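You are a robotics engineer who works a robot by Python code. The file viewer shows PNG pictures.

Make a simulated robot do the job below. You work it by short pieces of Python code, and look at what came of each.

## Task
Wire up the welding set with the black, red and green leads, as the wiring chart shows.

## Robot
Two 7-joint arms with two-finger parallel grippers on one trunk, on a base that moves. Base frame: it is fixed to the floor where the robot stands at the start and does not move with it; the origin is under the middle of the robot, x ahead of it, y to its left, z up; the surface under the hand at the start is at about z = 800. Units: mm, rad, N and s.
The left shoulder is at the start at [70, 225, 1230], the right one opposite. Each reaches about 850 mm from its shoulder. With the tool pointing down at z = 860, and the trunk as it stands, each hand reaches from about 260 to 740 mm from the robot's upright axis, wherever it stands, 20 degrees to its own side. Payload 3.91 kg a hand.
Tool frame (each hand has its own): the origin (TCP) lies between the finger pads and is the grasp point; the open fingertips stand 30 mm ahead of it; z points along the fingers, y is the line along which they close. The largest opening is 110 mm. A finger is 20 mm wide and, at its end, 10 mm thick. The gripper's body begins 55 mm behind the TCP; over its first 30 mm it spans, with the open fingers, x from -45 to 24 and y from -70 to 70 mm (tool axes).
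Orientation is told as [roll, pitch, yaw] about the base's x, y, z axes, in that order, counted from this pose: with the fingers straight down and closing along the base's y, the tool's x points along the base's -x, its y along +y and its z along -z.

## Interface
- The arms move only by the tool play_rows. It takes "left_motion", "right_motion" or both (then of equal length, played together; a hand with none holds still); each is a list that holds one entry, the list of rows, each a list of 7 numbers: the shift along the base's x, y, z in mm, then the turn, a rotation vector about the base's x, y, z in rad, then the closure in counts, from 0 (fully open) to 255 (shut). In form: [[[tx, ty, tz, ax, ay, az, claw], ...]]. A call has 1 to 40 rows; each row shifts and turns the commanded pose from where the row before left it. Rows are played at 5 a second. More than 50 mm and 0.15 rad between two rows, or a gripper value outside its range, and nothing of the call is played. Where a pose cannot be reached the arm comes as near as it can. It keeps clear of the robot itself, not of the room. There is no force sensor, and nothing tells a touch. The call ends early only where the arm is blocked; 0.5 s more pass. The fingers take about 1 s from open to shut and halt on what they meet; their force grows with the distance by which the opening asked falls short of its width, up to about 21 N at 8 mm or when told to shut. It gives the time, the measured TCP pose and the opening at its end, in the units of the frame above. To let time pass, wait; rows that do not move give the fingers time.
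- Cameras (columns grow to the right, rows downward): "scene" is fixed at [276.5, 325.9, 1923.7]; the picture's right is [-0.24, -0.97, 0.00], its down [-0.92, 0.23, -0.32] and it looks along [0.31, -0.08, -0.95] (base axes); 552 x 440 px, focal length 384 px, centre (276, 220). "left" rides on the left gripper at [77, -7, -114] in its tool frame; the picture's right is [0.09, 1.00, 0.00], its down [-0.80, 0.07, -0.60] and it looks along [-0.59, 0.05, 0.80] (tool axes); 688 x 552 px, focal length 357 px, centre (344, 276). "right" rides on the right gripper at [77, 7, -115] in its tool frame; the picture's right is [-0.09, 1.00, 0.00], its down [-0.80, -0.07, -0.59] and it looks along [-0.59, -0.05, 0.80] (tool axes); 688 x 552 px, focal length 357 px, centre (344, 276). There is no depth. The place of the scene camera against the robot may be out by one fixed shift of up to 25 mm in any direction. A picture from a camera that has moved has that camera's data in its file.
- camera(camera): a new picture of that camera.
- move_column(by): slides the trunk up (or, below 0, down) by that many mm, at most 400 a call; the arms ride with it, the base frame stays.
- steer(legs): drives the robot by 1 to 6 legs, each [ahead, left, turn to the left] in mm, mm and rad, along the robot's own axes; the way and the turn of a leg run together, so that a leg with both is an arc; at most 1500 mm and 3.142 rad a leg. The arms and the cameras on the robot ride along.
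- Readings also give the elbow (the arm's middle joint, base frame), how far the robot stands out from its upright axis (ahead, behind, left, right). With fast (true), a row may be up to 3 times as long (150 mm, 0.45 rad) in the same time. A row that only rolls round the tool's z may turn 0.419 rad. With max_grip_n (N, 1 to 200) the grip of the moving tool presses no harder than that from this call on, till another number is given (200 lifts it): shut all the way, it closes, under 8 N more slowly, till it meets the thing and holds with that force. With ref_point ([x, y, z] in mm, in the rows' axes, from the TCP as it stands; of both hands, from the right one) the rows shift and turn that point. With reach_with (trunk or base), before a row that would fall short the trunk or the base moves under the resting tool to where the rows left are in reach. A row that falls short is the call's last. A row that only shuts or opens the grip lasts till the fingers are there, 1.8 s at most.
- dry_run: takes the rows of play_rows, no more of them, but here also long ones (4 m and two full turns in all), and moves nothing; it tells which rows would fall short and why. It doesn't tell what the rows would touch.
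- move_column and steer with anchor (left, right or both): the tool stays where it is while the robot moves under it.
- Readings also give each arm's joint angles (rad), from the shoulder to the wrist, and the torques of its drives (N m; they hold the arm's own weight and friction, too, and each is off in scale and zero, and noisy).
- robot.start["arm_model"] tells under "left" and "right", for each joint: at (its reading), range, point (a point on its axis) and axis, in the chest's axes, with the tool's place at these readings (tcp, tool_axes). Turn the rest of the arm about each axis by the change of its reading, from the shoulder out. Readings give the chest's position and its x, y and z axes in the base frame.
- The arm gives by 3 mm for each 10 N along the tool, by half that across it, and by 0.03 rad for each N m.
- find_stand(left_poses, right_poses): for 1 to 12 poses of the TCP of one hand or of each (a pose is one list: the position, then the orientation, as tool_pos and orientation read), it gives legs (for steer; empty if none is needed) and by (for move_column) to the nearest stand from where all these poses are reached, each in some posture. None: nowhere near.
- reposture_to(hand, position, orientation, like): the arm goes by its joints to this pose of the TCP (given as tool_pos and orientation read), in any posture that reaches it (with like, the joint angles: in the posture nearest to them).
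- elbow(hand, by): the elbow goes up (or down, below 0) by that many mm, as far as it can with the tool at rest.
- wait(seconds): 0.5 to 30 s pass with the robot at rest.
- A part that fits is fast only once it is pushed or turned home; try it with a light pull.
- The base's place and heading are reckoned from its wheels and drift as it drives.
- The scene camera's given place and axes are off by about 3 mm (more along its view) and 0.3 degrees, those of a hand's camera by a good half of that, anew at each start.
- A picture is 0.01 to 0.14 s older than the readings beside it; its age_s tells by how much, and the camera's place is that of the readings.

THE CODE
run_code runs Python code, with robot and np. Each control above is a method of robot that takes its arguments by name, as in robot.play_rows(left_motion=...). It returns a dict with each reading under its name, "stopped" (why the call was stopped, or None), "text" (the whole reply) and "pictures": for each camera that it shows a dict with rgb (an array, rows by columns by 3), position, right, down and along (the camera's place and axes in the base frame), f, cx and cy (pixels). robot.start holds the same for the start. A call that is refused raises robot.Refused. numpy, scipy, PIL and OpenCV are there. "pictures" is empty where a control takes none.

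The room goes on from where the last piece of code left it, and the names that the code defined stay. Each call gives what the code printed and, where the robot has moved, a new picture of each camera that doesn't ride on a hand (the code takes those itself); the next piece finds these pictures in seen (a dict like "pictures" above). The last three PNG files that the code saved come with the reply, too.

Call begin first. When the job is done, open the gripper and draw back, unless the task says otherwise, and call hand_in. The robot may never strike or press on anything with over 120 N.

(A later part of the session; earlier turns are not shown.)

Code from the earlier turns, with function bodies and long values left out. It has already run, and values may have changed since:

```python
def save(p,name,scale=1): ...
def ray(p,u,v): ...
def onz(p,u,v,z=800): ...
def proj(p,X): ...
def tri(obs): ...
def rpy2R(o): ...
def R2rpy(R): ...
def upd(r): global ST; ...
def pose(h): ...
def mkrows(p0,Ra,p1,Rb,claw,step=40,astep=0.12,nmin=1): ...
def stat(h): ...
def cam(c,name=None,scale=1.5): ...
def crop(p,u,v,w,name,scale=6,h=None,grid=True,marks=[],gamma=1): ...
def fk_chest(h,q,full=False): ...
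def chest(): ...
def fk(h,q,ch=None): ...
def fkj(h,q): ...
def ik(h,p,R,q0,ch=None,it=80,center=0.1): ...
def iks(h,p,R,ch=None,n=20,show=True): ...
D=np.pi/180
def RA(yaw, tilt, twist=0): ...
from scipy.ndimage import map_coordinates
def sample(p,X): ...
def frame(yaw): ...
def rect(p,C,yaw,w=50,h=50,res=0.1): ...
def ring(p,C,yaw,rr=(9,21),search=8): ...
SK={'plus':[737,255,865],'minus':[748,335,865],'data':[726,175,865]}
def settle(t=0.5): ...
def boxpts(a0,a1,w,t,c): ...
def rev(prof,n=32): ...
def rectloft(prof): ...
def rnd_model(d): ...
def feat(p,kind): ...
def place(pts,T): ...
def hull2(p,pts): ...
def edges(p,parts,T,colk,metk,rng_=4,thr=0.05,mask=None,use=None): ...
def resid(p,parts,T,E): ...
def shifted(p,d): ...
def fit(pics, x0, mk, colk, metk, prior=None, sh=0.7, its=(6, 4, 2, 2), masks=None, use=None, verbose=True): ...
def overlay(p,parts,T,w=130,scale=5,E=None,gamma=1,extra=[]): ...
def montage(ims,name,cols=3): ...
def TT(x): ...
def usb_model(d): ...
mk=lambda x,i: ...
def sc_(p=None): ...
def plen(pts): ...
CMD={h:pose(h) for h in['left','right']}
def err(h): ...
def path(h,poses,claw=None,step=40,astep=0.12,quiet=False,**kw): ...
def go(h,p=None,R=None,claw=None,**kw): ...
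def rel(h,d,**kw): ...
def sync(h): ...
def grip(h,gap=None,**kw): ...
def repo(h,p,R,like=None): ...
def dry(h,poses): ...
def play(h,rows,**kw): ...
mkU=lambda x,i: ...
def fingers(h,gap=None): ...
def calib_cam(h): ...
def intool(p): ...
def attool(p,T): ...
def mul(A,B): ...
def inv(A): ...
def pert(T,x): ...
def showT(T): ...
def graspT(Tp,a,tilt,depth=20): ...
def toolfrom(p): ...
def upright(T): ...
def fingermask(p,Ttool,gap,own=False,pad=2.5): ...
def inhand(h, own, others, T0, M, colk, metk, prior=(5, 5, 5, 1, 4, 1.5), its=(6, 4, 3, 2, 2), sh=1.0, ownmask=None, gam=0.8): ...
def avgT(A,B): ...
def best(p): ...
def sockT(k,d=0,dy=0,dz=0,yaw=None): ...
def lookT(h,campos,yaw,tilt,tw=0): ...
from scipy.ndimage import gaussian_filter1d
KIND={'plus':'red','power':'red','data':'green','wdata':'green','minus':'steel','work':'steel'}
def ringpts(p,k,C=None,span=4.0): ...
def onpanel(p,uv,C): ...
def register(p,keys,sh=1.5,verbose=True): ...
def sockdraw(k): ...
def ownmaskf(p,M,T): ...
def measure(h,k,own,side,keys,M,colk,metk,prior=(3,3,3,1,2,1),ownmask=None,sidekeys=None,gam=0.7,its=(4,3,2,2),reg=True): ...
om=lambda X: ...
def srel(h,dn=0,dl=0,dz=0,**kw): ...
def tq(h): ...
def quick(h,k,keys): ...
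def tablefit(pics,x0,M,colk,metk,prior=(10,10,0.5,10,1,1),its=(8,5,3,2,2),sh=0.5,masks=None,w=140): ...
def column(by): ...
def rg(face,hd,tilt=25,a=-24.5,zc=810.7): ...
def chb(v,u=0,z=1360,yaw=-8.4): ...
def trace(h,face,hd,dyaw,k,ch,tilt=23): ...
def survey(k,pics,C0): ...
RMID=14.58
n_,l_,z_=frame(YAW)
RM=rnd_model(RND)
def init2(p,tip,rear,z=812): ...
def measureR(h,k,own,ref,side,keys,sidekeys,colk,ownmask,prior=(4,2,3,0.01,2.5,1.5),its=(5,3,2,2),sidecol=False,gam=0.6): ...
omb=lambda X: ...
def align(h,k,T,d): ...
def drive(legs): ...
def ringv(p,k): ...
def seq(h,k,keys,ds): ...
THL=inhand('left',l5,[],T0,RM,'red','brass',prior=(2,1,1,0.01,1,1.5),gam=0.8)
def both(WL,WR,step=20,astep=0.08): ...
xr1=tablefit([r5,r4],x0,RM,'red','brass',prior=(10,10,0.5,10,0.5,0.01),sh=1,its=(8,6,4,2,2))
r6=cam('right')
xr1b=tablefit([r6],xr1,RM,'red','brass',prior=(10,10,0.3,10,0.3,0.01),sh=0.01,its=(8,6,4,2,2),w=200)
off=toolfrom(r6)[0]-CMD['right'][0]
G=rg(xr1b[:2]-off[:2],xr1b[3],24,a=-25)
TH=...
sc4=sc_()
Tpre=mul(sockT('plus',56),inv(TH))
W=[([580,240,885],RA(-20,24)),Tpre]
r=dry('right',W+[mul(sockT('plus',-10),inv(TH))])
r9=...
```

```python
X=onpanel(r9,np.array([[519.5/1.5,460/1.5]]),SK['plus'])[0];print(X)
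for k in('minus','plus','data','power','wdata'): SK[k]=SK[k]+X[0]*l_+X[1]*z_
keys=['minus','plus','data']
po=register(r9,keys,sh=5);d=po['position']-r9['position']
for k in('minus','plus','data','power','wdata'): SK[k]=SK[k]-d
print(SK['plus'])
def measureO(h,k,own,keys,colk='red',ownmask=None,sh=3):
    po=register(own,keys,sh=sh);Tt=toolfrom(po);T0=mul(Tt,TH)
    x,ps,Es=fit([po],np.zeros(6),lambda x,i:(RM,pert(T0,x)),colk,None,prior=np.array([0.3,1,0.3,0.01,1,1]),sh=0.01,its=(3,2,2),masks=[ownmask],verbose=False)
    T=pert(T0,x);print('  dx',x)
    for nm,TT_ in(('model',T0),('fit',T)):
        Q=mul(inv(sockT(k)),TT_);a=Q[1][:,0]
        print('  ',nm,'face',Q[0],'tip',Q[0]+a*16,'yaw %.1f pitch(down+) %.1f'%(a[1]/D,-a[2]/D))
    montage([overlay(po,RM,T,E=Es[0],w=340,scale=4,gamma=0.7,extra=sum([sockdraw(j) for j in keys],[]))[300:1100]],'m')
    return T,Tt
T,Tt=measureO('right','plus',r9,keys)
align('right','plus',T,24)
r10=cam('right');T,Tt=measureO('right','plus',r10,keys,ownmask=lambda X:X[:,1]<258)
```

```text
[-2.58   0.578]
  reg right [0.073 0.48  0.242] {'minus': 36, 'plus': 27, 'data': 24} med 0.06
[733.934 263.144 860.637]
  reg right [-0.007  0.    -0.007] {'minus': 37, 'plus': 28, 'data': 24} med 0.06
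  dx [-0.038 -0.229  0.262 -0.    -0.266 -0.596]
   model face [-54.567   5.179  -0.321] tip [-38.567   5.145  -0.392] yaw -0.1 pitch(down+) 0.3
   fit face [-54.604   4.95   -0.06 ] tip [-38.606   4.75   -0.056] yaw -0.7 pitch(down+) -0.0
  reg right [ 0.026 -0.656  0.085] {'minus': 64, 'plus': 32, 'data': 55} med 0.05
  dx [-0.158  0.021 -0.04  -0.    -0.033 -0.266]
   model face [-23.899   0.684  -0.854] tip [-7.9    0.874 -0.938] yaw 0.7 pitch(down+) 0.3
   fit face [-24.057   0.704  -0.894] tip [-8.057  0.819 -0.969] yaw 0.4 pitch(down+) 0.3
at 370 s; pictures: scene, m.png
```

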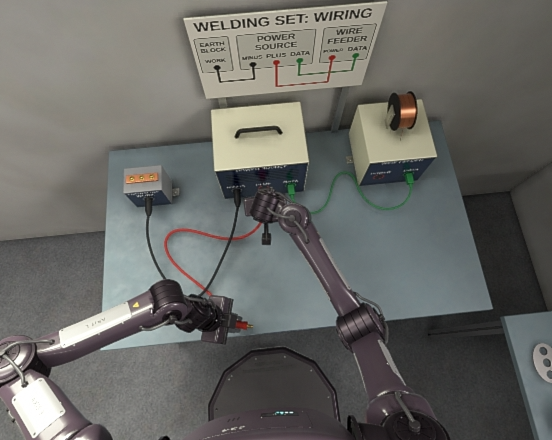

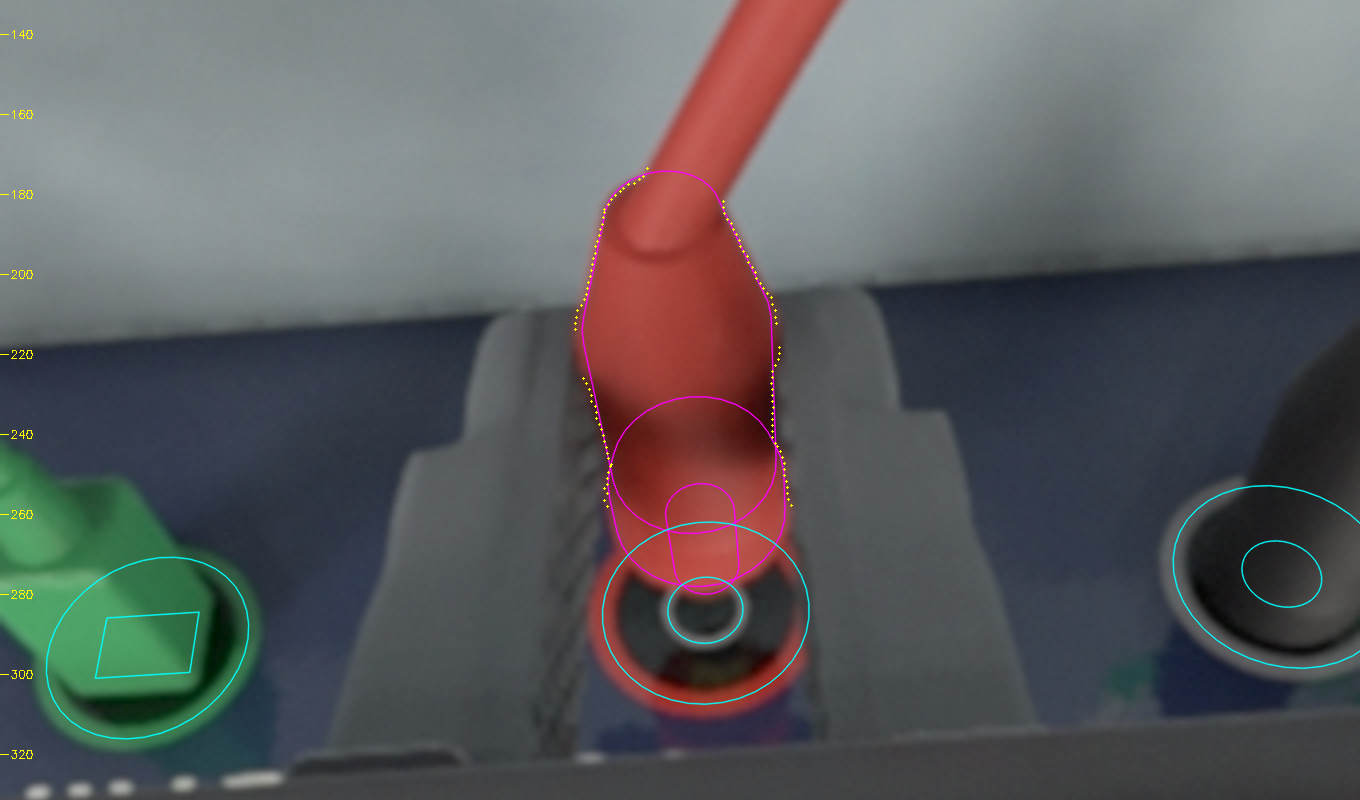

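```python
align('right','plus',T,19)
r11=cam('right');T,Tt=measureO('right','plus',r11,keys,ownmask=lambda X:X[:,1]<250)
Q=mul(inv(sockT('plus')),T);tip=Q[0]+16*Q[1][:,0]
if np.abs(tip[1:]).max()<1.2:
    srel('right',3,-tip[1]*0.8,-tip[2]*0.8,step=2);settle()
    p,q=seq('right','plus',keys,(4,4))
```

```text
reg right [-0.683 -0.058  0.666] {'minus': 61, 'plus': 25, 'data': 55} med 0.05
  dx [-0.145 -0.056 -0.023 -0.     0.014 -0.356]
   model face [-18.905  -0.495   0.088] tip [-2.906 -0.346  0.171] yaw 0.5 pitch(down+) -0.3
   fit face [-19.05   -0.552   0.064] tip [-3.05  -0.503  0.142] yaw 0.2 pitch(down+) -0.3
4 face [-12.253  -0.267  -0.251] px [349.314 272.282] err [ 0.54   1.559 -0.412] [17.83 -4.24  3.1   8.23  0.44  0.26 -0.04]
4 face [-8.886 -0.333 -1.507] px [349.173 271.152] err [-0.721  0.815 -1.012] [19.74 -3.19  3.54  9.19  0.87  0.56 -0.03]
at 375 s; pictures: scene, m.png
```

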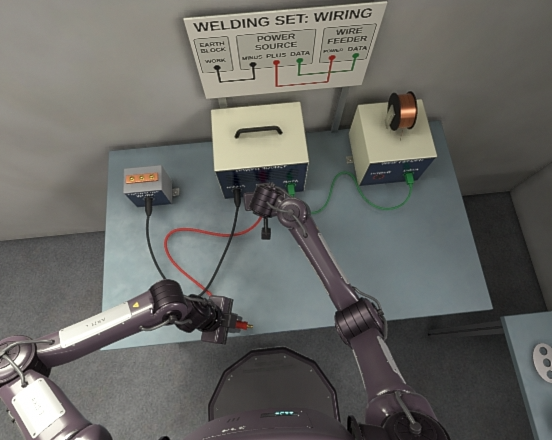

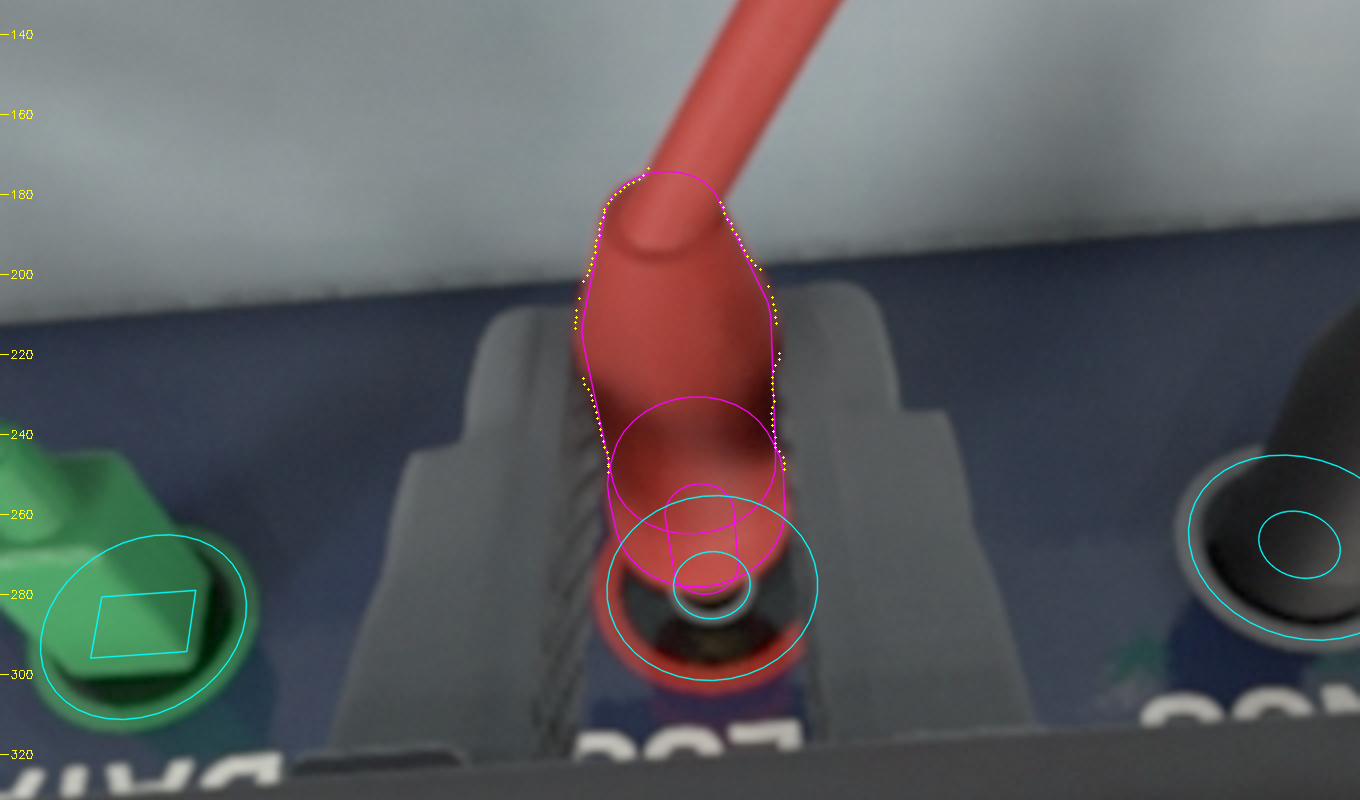

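```python
p,q=seq('right','plus',keys,(4,3,2,2,2,2))
T,Tt=measureO('right','plus',p,keys,ownmask=lambda X:X[:,1]<232)
```

```text
4 face [-5.192 -0.21  -1.515] px [348.504 267.558] err [-0.282  0.872 -1.812] [19.9  -2.92  3.46  9.06  0.92  0.58 -0.03]
3 face [-3.789 -0.252 -1.504] px [348.432 266.142] err [-0.353  1.489 -1.512] [20.77 -2.73  4.05  9.08  1.25  0.81 -0.02]
2 face [-2.938 -0.263 -1.476] px [348.346 265.22 ] err [-3.033  1.868 -0.612] [22.03 -3.24  4.11  9.71  1.45  1.44 -0.06]
2 face [-2.015 -0.194 -1.477] px [348.078 264.289] err [-3.314  1.546 -1.112] [23.17 -2.91  4.33  9.64  1.77  1.8  -0.07]
2 face [ 0.847 -0.214 -1.504] px [347.779 261.311] err [-2.894  1.125 -2.012] [22.51 -2.8   3.98 10.48  1.52  1.55 -0.07]
2 face [ 2.173 -0.18  -1.571] px [347.533 260.022] err [-4.775  1.103 -0.612] [22.49 -2.24  4.39  9.31  1.64  1.4  -0.05]
  reg right [-0.636  0.736  0.368] {'minus': 60, 'plus': 28, 'data': 52} med 0.13
  dx [ 0.006 -0.348  0.041 -0.     0.429  0.527]
   model face [ 2.168 -0.178 -1.567] tip [18.167 -0.051 -1.716] yaw 0.5 pitch(down+) 0.5
   fit face [ 2.177 -0.526 -1.524] tip [18.173 -0.252 -1.794] yaw 1.0 pitch(down+) 1.0
at 382 s; pictures: scene, m.png
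```

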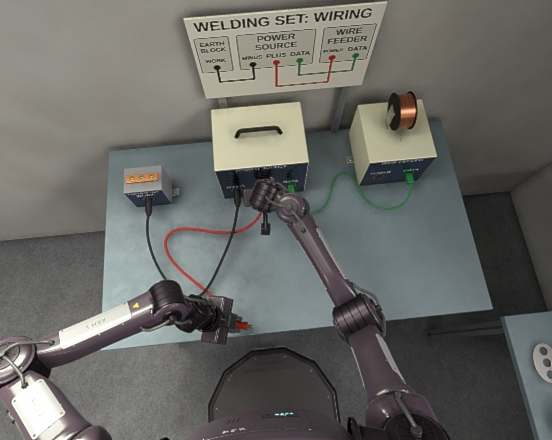

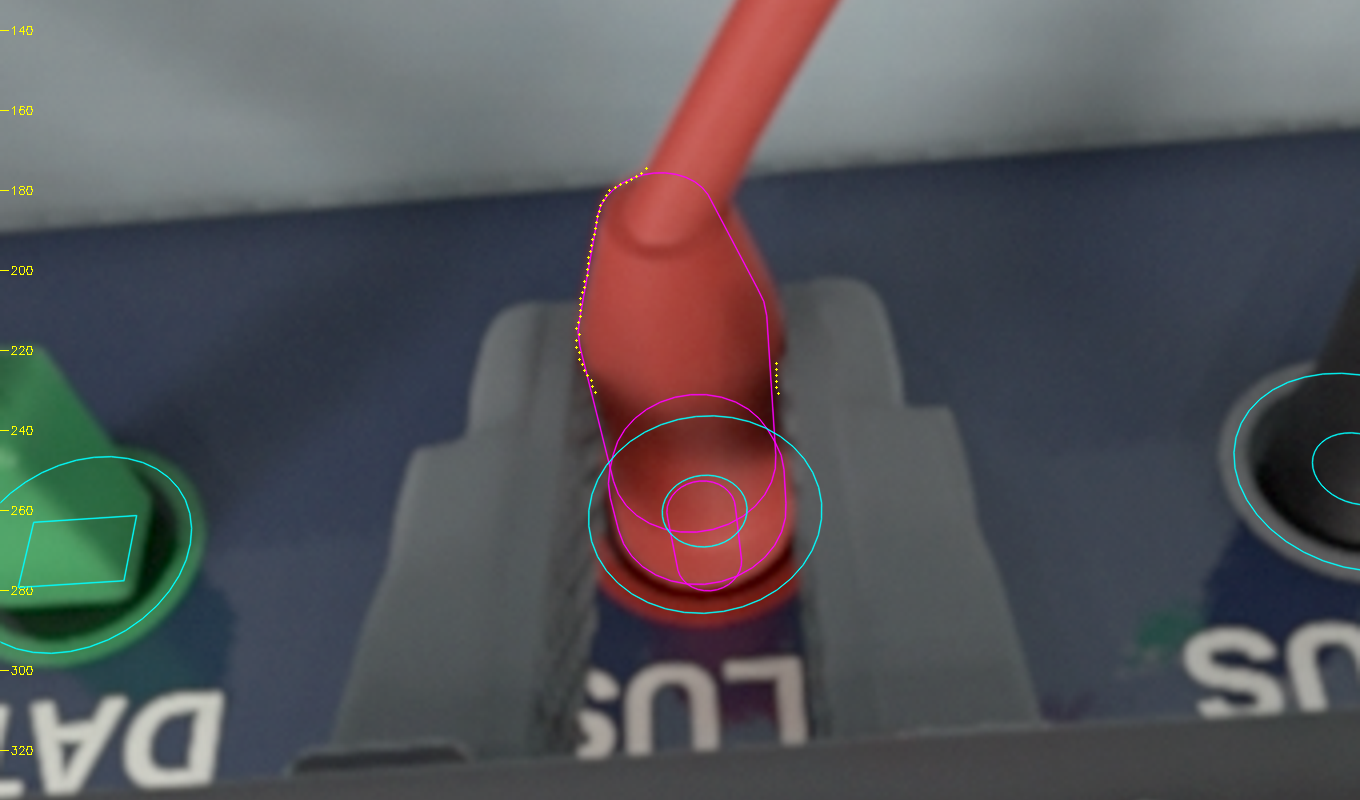

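```python
p,q=seq('right','plus',keys,(1.5,1.5,-5,-2,-1.5,5,-3))
```

```text
1.5 face [ 2.322 -0.166 -1.557] px [347.469 259.825] err [-6.06   1.412 -0.512] [24.3  -2.56  4.58  9.56  2.07  2.04 -0.12]
1.5 face [ 2.331 -0.165 -1.578] px [347.488 259.86 ] err [-7.446  1.62  -0.412] [25.62 -2.54  5.12  9.94  2.37  2.42 -0.15]
-5 face [ 2.325 -0.177 -1.587] px [347.537 259.913] err [-2.594  0.925 -0.712] [20.4  -2.46  3.86  9.58  1.04  0.96 -0.09]
-2 face [ 2.362 -0.2   -1.613] px [347.582 259.918] err [-0.714  0.646 -0.812] [18.99 -3.04  3.21  9.43  0.61  0.41 -0.07]
-1.5 face [ 2.37  -0.221 -1.608] px [347.632 259.924] err [ 0.672  0.437 -0.912] [17.76 -3.33  2.72  9.11  0.33  0.09 -0.04]
5 face [ 2.35  -0.194 -1.584] px [347.554 259.87 ] err [-4.18   1.033 -0.712] [22.08 -2.62  4.35  8.88  1.42  1.23 -0.08]
-3 face [ 2.362 -0.197 -1.588] px [347.571 259.878] err [-1.209  0.716 -0.712] [20.21 -3.37  3.61  9.22  0.79  0.62 -0.05]
at 390 s; pictures: scene
```

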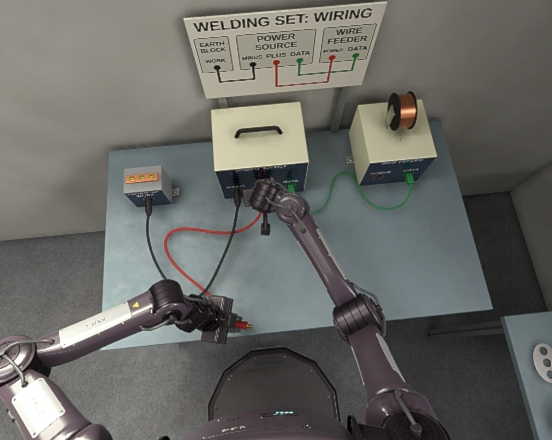

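```python
grip('right',40)
go('right',CMD['right'][0]-60*CMD['right'][1][:,2],step=15);settle()
r12=cam('right','r12')
W=[([600,180,980],RA(0,35)),([560,120,1010],RA(20,45))]
r=dry('right',W)
if 'every row' in r['text']: path('right',W,claw=250)
print('power from v60');iks('left',*graspT(sockT('power'),-25,24,25),ch=chb(60,-10,1260),n=12)
```

```text
right gap 40.2
right pos [675.6, 270.2, 939.1] ori [-0.005, -0.42, -0.132] gap 40.2 q [0.66, -0.024, -0.37, 1.269, -0.714, -1.475, 1.066] elb [279.7, 159.6, 1036.4] t 392.9
  err [0.015 1.248 0.637] [-0.246  0.114 -0.033]
every row is in reach
right pos [559.5, 119.2, 1010.8] ori [0.001, -0.782, 0.352] gap 2.6 q [0.88, 1.196, -0.981, 2.011, -0.798, -0.349, 1.574] elb [144.4, -111.1, 1191.7] t 397.1
  err [-0.5 -0.8  0.8] [-0.029  0.197  0.209]
power from v60
  q [ 0.93 -0.12 -0.74  0.75 -0.64 -1.14  1.31] margin 0.28 elbow [ 339.  187. 1095.]
  q [ 0.75 -0.21 -0.55  0.86 -0.01 -1.26  0.6 ] margin 0.19 elbow [ 301.  167. 1061.]
at 397 s; pictures: scene, r12.png
```

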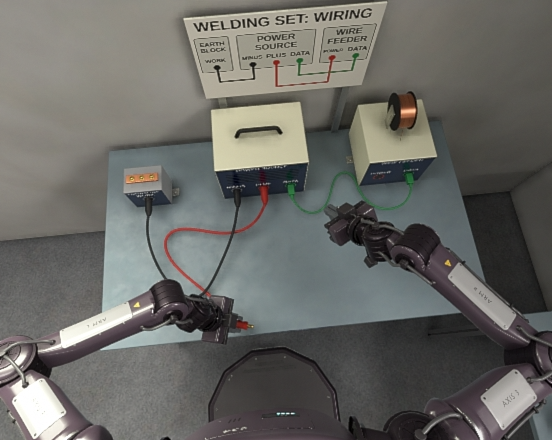

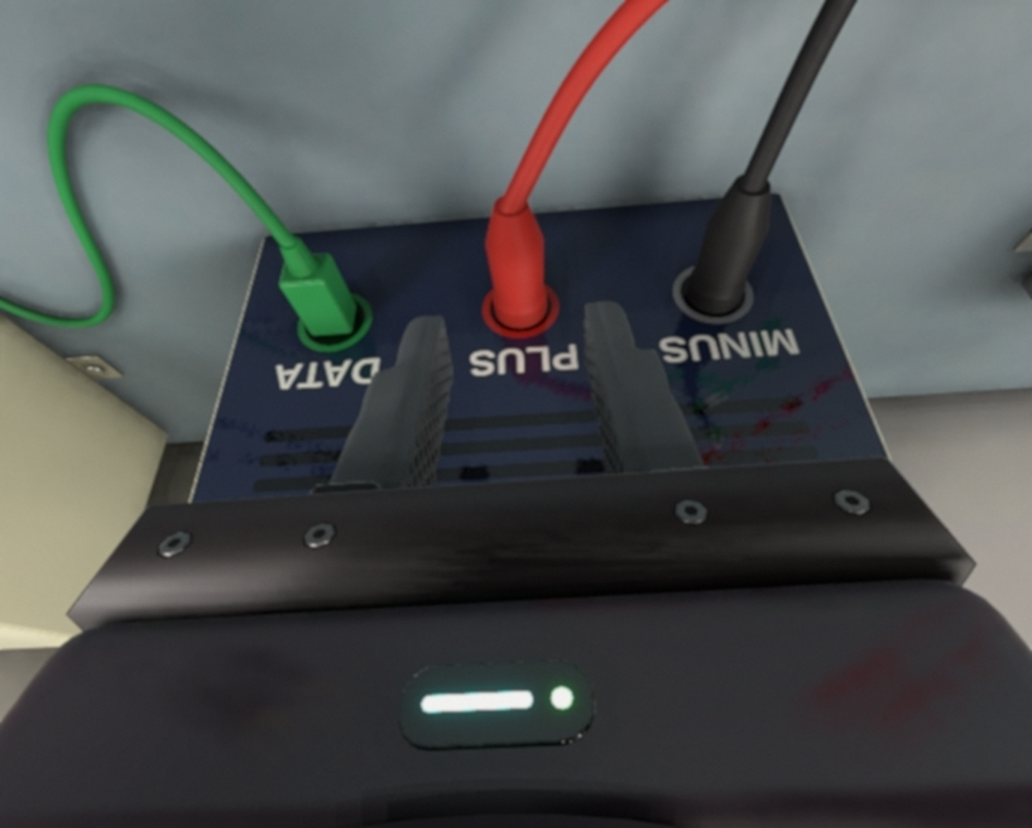

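```python
rel('left',[25,-10,10],quiet=True)
drive([[0,-355,0]]);stat('left');stat('right')
sc4=sc_();crop(sc4,280,260,300,'c',4,h=180)
```

```text
None [-3.3, 54.6, -0.149]
left pos [348.7, 67.7, 870.0] ori [-0.003, -0.399, -1.954] gap 20.3 q [1.115, 0.805, -1.564, 2.004, -1.079, -0.161, 0.827] elb [324.4, 439.5, 1160.1] t 401.0
right pos [509.5, -232.0, 1010.5] ori [0.002, -0.783, 0.348] gap 2.6 q [0.881, 1.194, -0.979, 2.014, -0.801, -0.351, 1.578] elb [94.2, -460.9, 1190.0] t 401.0
crop c origin 130 170 scale 4
at 401 s; pictures: scene, c.png
```

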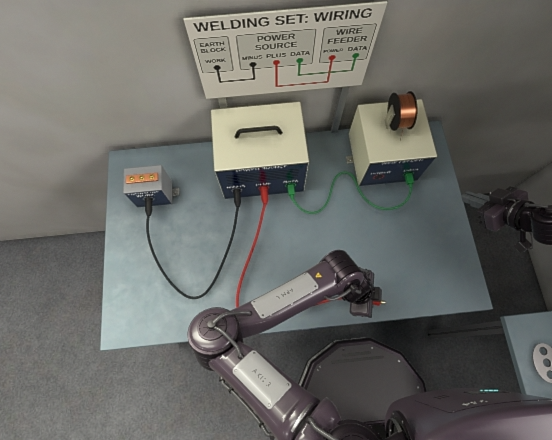

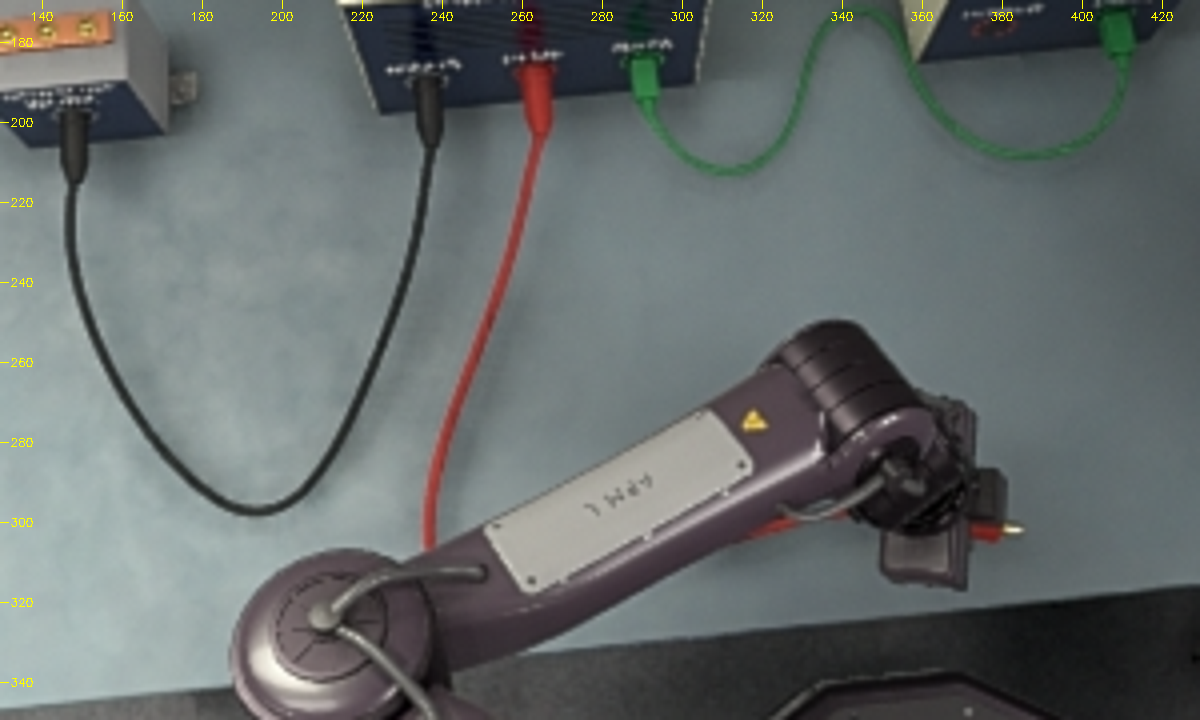

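```python
TH=THL
W=[([490,-300,1020],RA(35,50))]
r=dry('right',W)
if 'every row' in r['text']: path('right',W)
Tpre=mul(sockT('power',58),inv(TH));print(Tpre[0])
W=[([430,20,900],RA(-70,24)),([530,-45,900],RA(-28,24)),Tpre]
r=dry('left',W+[mul(sockT('power',-12),inv(TH))])
if 'every row' in r['text']:
    path('left',W,step=20,astep=0.08);settle()
    l7=cam('left','l7')
```

```text
every row is in reach
right pos [489.7, -298.9, 1019.9] ori [0.003, -0.877, 0.611] gap 2.6 q [0.798, 1.415, -0.951, 1.909, -0.634, 0.136, 1.255] elb [43.3, -476.9, 1229.9] t 402.6
  err [-0.3  1.1 -0.1] [ 0.233 -0.14   0.14 ]
[598.676 -65.619 882.483]
every row is in reach
left pos [597.3, -66.9, 880.5] ori [0.007, -0.429, -0.141] gap 20.4 q [1.169, 0.051, -1.351, 0.993, -1.133, -0.75, 2.246] elb [370.2, 223.5, 1146.1] t 408.0
  err [-1.376 -1.281 -1.983] [ 0.345 -0.206 -0.289]
at 409 s; pictures: scene, l7.png
```

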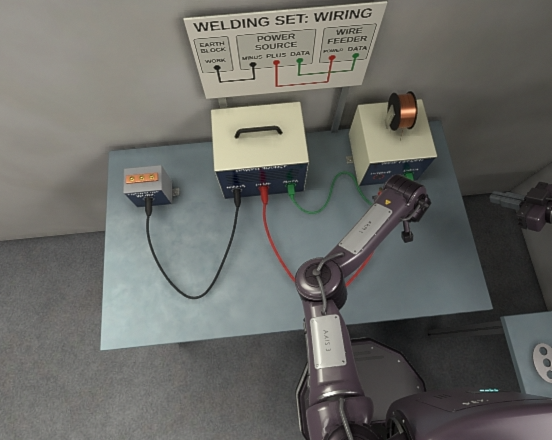

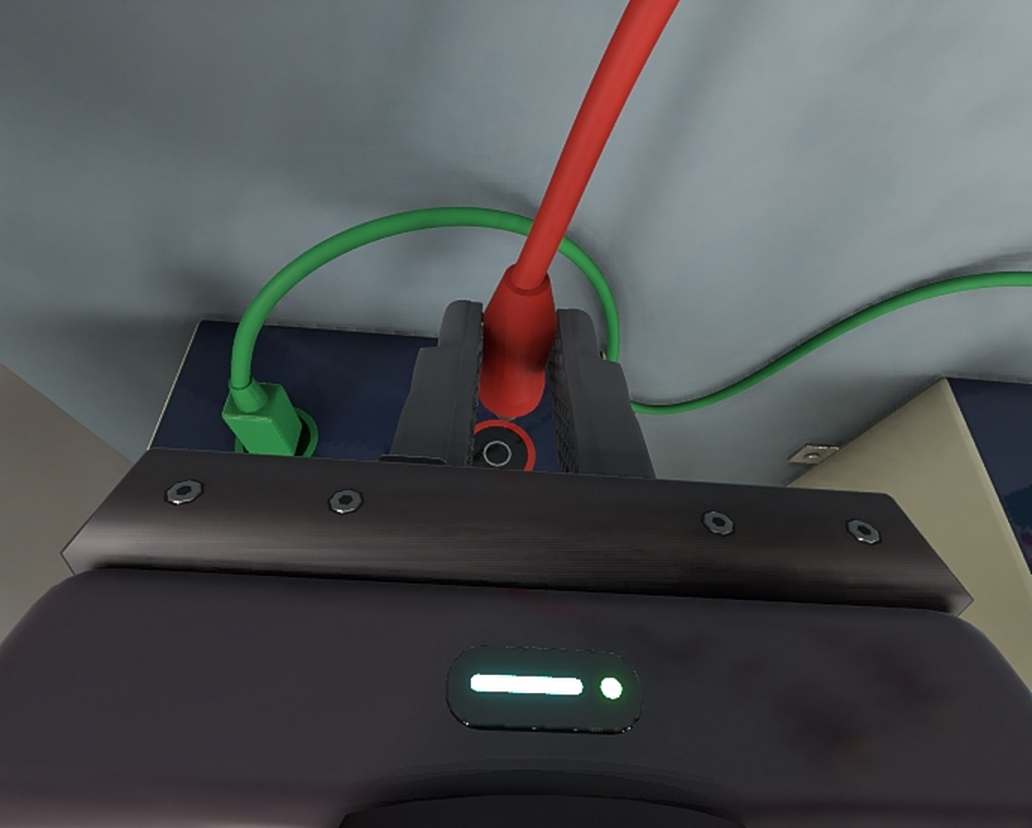

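```python
T=lookT('right',[470,-335,965],52,56);print(T[0])
r=dry('right',[T])
if 'every row' in r['text']:
    go('right',*T);settle()
    r13=cam('right','r13');l8=cam('left')
    print(proj(r13,SK['power']),proj(r13,SK['wdata']))
```

```text
[ 560.722 -230.251  964.529]
every row is in reach
right pos [560.9, -227.7, 966.9] ori [-0.004, -0.98, 0.91] gap 2.6 q [0.881, 1.007, -1.033, 1.511, -0.721, 0.297, 0.887] elb [135.9, -439.2, 1155.9] t 409.8
  err [0.178 2.551 2.371] [ 0.04  -0.193 -0.051]
[338.064 146.997] [267.766 118.375]
at 410 s; pictures: scene, r13.png
```

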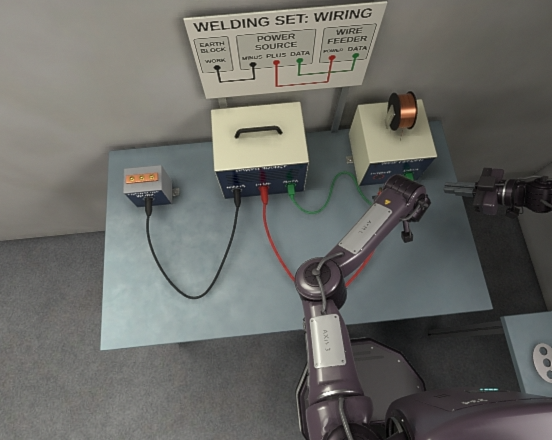

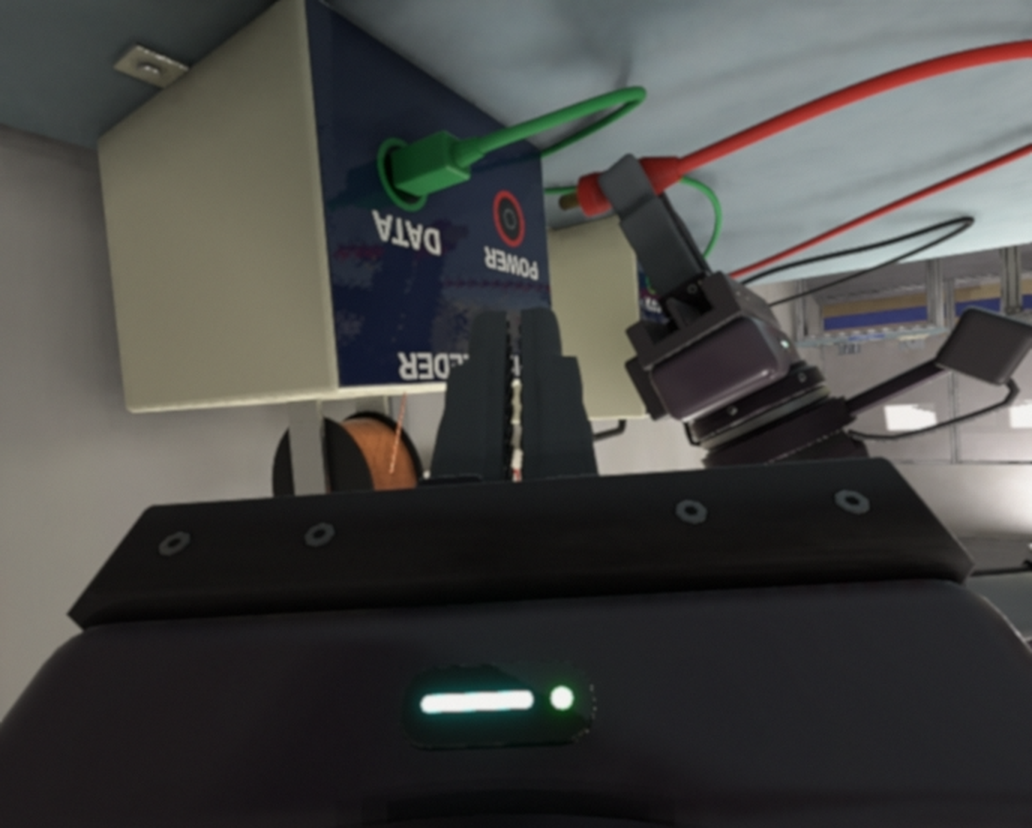

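```python
YAW=-8.3;n_,l_,z_=frame(YAW)
X,res=tri([(l8,497/1.5-.17,453/1.5-.17),(r13,509/1.5-.17,218/1.5-.17)]);print(X,res,SK['power'])
SK['power']=X;SK['wdata']=X-90.3*l_
keys=['power','wdata']
T,Tt=measureR('left','power',l8,l8,r13,keys,keys,'red',lambda X:X[:,1]<280,sidecol=True,its=(6,4,2,2),gam=0.7)
TH=mul(inv(Tt),T)
```

```text
[688.481 -78.322 858.534] [array([-0. ,  1.4]), array([ 0.3, -1. ])] [690.334 -78.356 860.637]
  reg left [ 4.112 -0.255 -1.393] {'power': 39, 'wdata': 23} med 0.09
  reg right [ 0.724  1.231 -1.878] {'power': 2, 'wdata': 33} med 0.05
  dx [ 1.452  0.391 -0.628 -0.    -0.81   0.107] [[50, 98, 4], [25, 31, 16]]
   model face [-52.919   0.98    0.312] tip [-36.92    1.123   0.339] yaw 0.5 pitch(down+) -0.1
   fit face [-51.469   1.386  -0.312] tip [-35.472   1.558  -0.058] yaw 0.6 pitch(down+) -0.9
at 410 s; pictures: m.png
```

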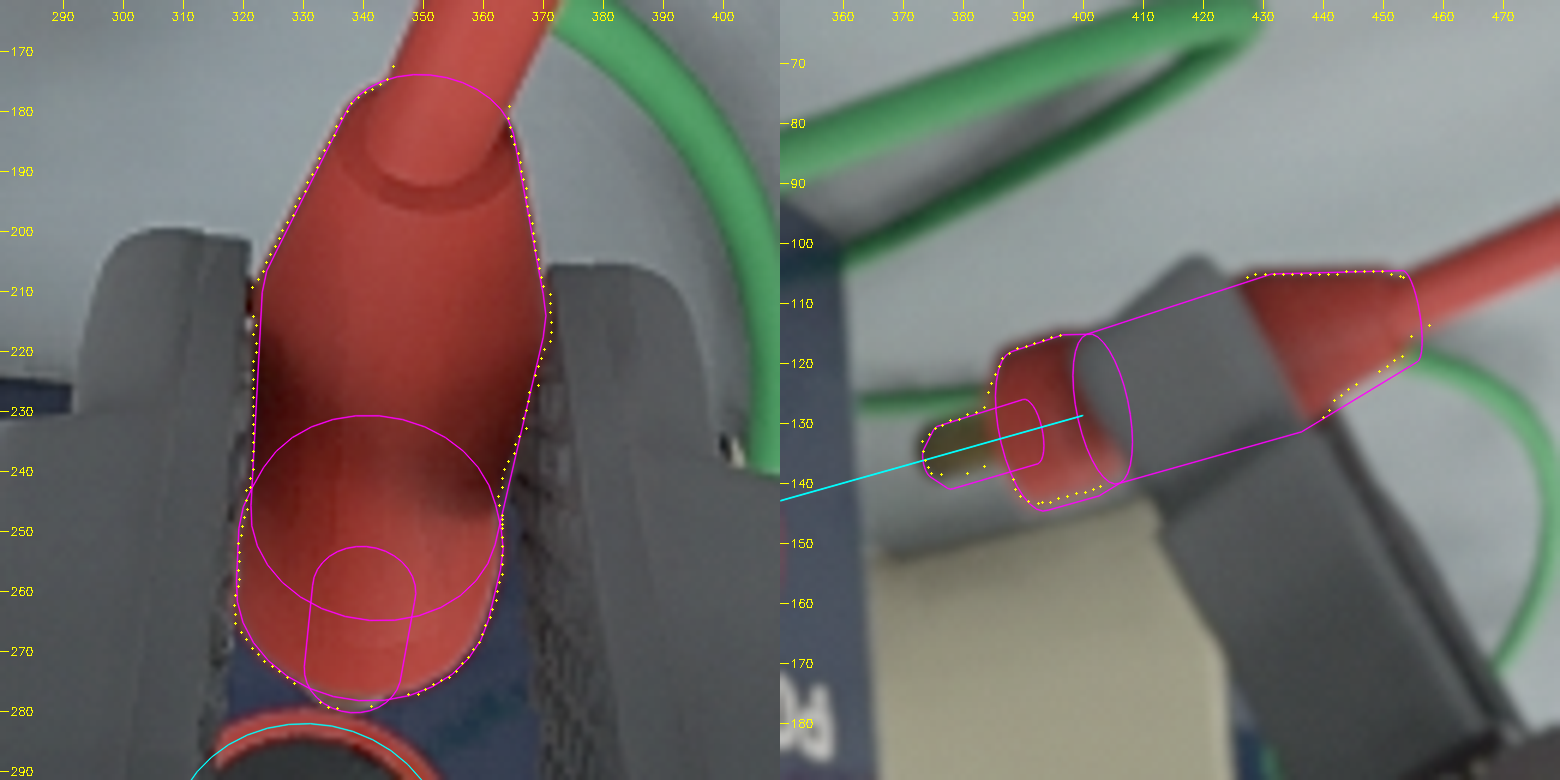

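```python
def ringpts(p,k,C=None,span=4.0):
    n,l,z=frame(YAW);C=SK[k] if C is None else C
    th=np.linspace(0,2*np.pi,90,endpoint=False);dirs=np.cos(th)[:,None]*l+np.sin(th)[:,None]*z
    rs=np.arange(RMID-span-2.5,RMID+span+2.5,0.1)
    X=C+rs[None,:,None]*dirs[:,None,:];uv=proj(p,X.reshape(-1,3))
    im=p['rgb'].astype(float);ch={'red':0,'green':1,'steel':2}[KIND[k]]
    v=map_coordinates(im[...,ch],[uv[:,1],uv[:,0]],order=1,mode='nearest').reshape(90,-1)
    f=map_coordinates(feat(p,KIND[k]),[uv[:,1],uv[:,0]],order=1,mode='nearest').reshape(90,-1)
    gr=gaussian_filter1d(np.gradient(v,axis=1),3,axis=1)
    w=32
    sc=np.minimum(gr[:,:-w],-gr[:,w:]);j=sc.argmax(1);out=[]
    for i in range(90):
        a0=max(0,j[i]-10);a=a0+gr[i,a0:j[i]+9].argmax();b0=j[i]+w-8;b=b0+gr[i,b0:j[i]+w+11].argmin()
        m=(a+b)//2
        if sc[i,j[i]]>0.4 and -8<b-a-w<14 and (KIND[k]=='steel' or f[i,m]>0.15) and min(gr[i,a],-gr[i,b])>0.45*max(gr[i,a],-gr[i,b]):
            out.append(proj(p,C+(rs[a]+rs[b])/2*dirs[i]))
    return np.array(out).reshape(-1,2)
align('left','power',T,28)
r14=cam('right');l9=cam('left')
T,Tt=measureR('left','power',l9,l8,r14,keys,keys,'red',lambda X:X[:,1]<280,sidecol=True,its=(5,3,2,2),gam=0.7)
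```

```text
reg left [ 2.79   1.311 -1.676] {'power': 44, 'wdata': 57} med 0.13
  reg right [ 0.535  1.209 -1.768] {'power': 43, 'wdata': 59} med 0.12
  dx [-0.021 -0.024 -0.003 -0.     0.221 -0.005] [[50, 97, 6], [19, 28, 18]]
   model face [-28.245   0.845   0.846] tip [-12.245   0.861   0.875] yaw 0.1 pitch(down+) -0.1
   fit face [-28.266   0.821   0.844] tip [-12.266   0.836   0.81 ] yaw 0.1 pitch(down+) 0.1
at 413 s; pictures: scene, m.png
```

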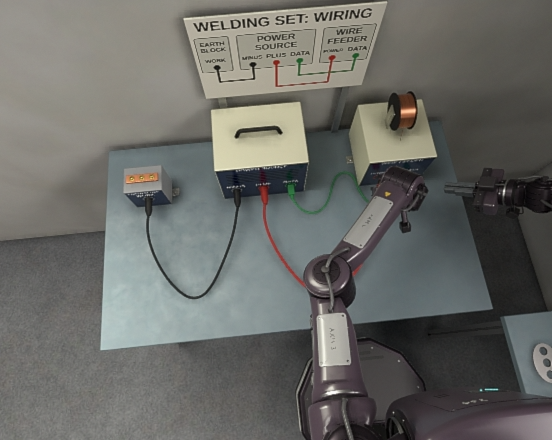

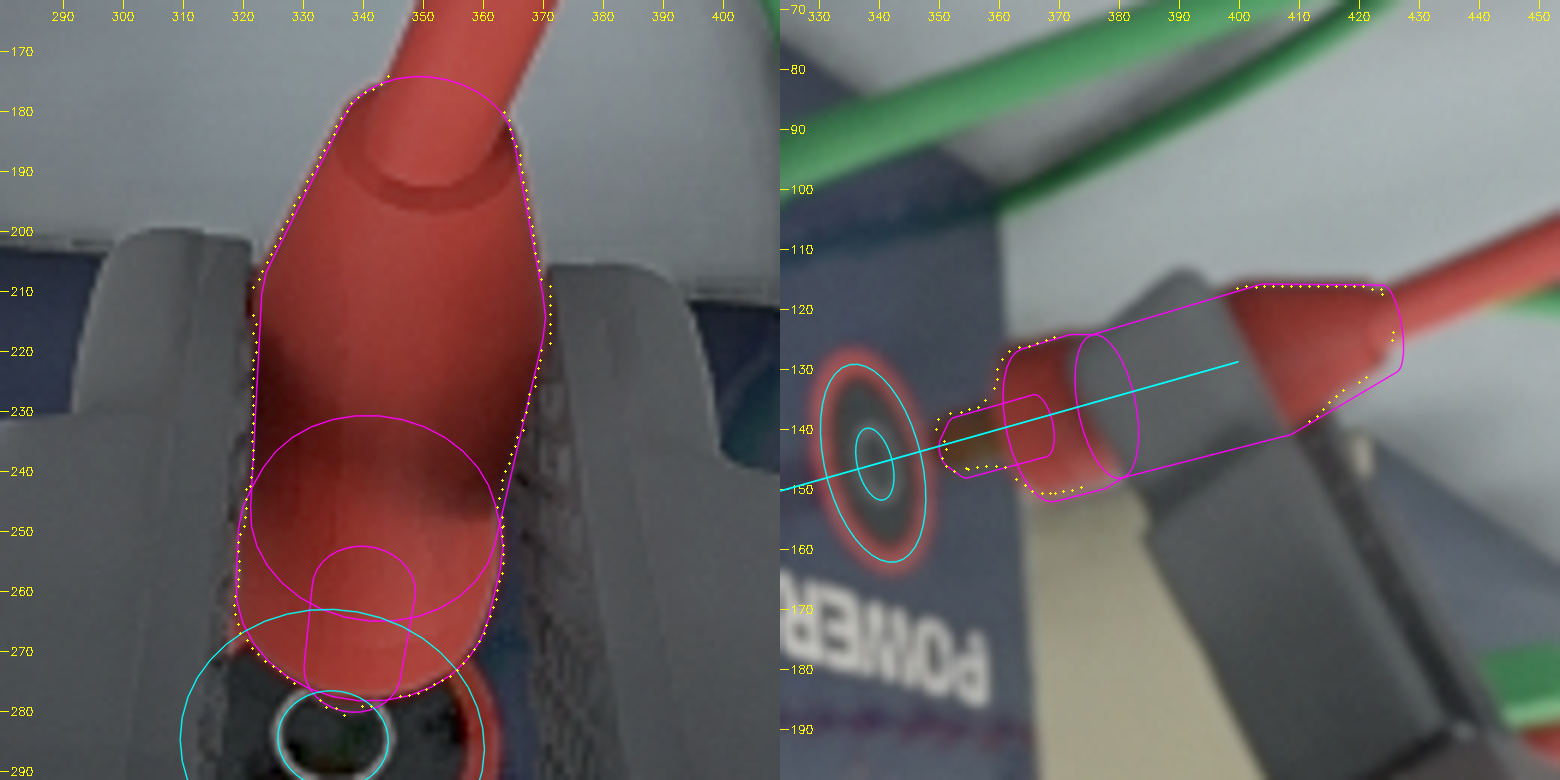

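```python
srel('left',8.5,-0.8,-0.4,step=3);settle()
p,q=quick('left','power',keys);print(q)
if np.abs(q[1:]-[0,0.4]).max()<1.3:
    srel('left',3,-q[1]*0.8,-(q[2]-0.4)*0.8,step=2);settle()
    p,q=seq('left','power',keys,(4,4))
r15=cam('right')
T,Tt=measureR('left','power',p,l8,r15,keys,keys,'red',lambda X:X[:,1]<280,sidecol=True,its=(3,2,2),gam=0.7)
```

```text
[-19.649   0.43    0.713]
4 face [-13.226   0.416   0.825] px [337.441 271.493] err [0.298 2.185 1.037] [21.74 -2.41  5.35  3.77  1.27 -0.12  0.08]
4 face [-9.214  0.427  0.861] px [337.979 267.582] err [-1.06   1.462  1.137] [22.29 -3.    5.28  3.67  1.64  0.02  0.06]
  reg left [ 3.079  0.773 -2.323] {'power': 35, 'wdata': 56} med 0.17
  reg right [ 0.707  1.352 -1.827] {'power': 41, 'wdata': 59} med 0.14
  dx [-0.579 -0.032  0.302 -0.     0.285  0.015] [[51, 99, 5], [11, 26, 11]]
   model face [-9.214  0.427  0.861] tip [6.785 0.515 0.874] yaw 0.3 pitch(down+) -0.0
   fit face [-9.794  0.39   1.162] tip [6.206 0.482 1.096] yaw 0.3 pitch(down+) 0.2
at 418 s; pictures: scene, m.png
```

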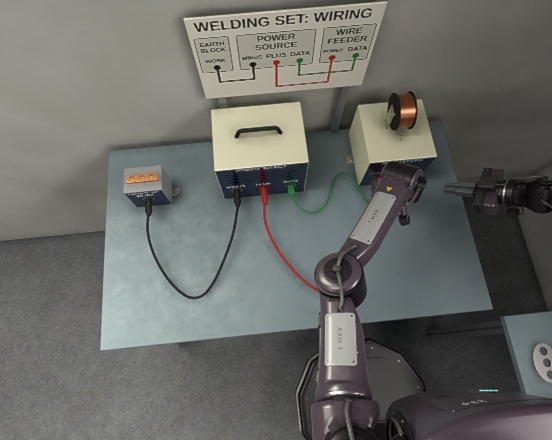

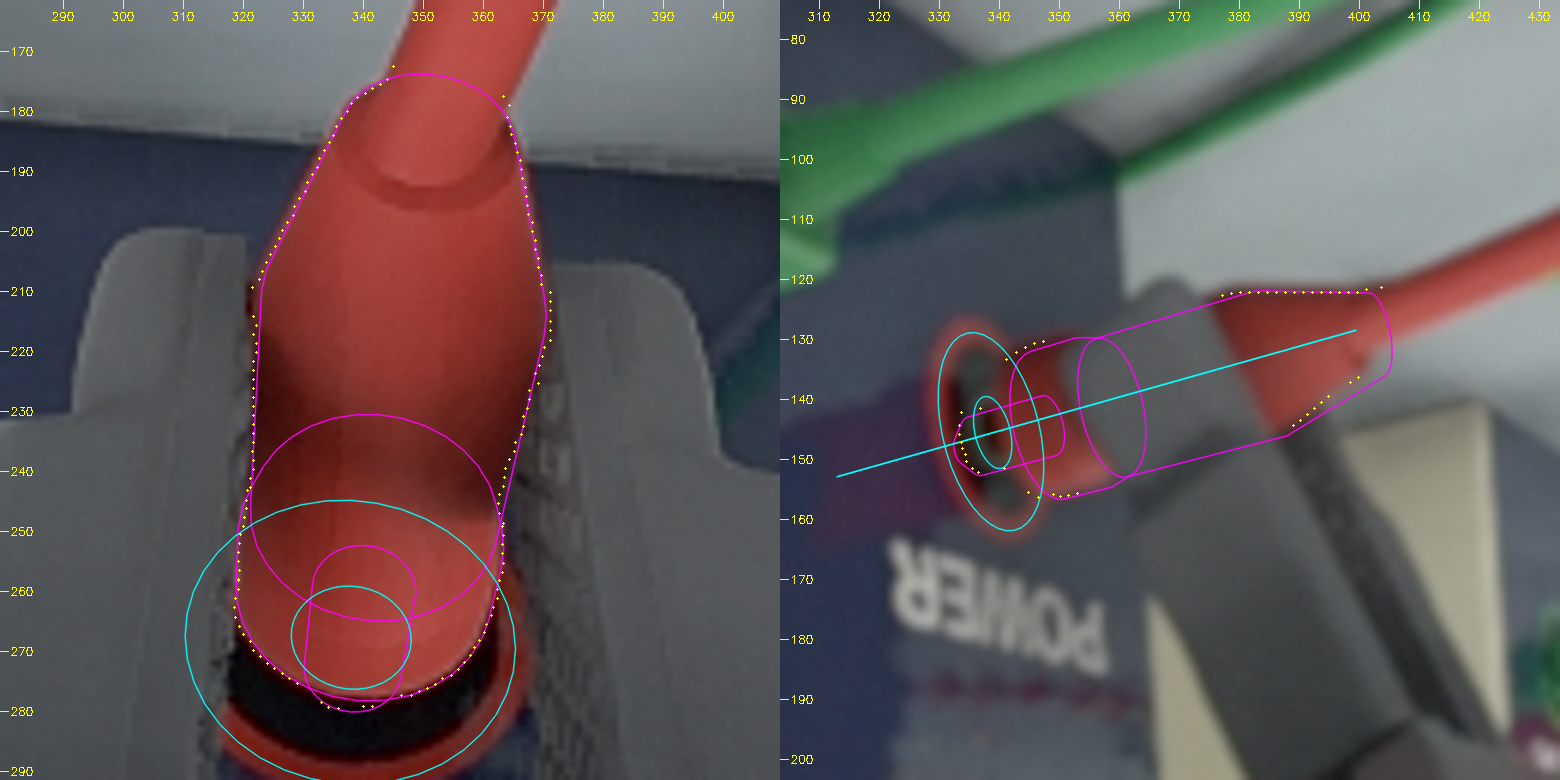

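```python
p,q=seq('left','power',keys,(4,2,2,2,2,2))
r15=cam('right')
montage([crop(p,344,240,130,None,6,gamma=0.7),crop(r15,360,140,130,None,6,gamma=0.7)],'m')
```

```text
4 face [-6.932  0.498  0.971] px [338.254 265.19 ] err [-2.218  1.54   1.237] [24.12 -1.53  5.24  2.61  2.51 -0.46  0.02]
2 face [-6.247  0.465  0.992] px [338.404 264.525] err [-3.597  1.128  1.237] [25.2  -1.24  5.18  2.62  3.17 -0.56  0.03]
2 face [-5.786  0.491  0.99 ] px [338.394 264.089] err [-5.176  1.717  1.837] [26.15 -1.03  5.08  2.53  3.7  -0.65  0.02]
2 face [-2.272  0.497  0.999] px [338.886 260.392] err [-3.755  1.706  2.037] [24.15 -0.65  4.79  2.97  3.04 -0.34  0.02]
2 face [-1.358  0.485  0.998] px [339.053 259.453] err [-4.834  2.894  0.737] [25.63 -0.94  4.88  2.69  3.61 -0.53 -0.03]
2 face [-1.337  0.407  1.002] px [339.199 259.439] err [-6.713  2.983  0.737] [27.18 -0.8   4.76  2.26  4.46 -0.56 -0.08]
crop None origin 279 175 scale 6
crop None origin 295 75 scale 6
at 424 s; pictures: scene, m.png
```

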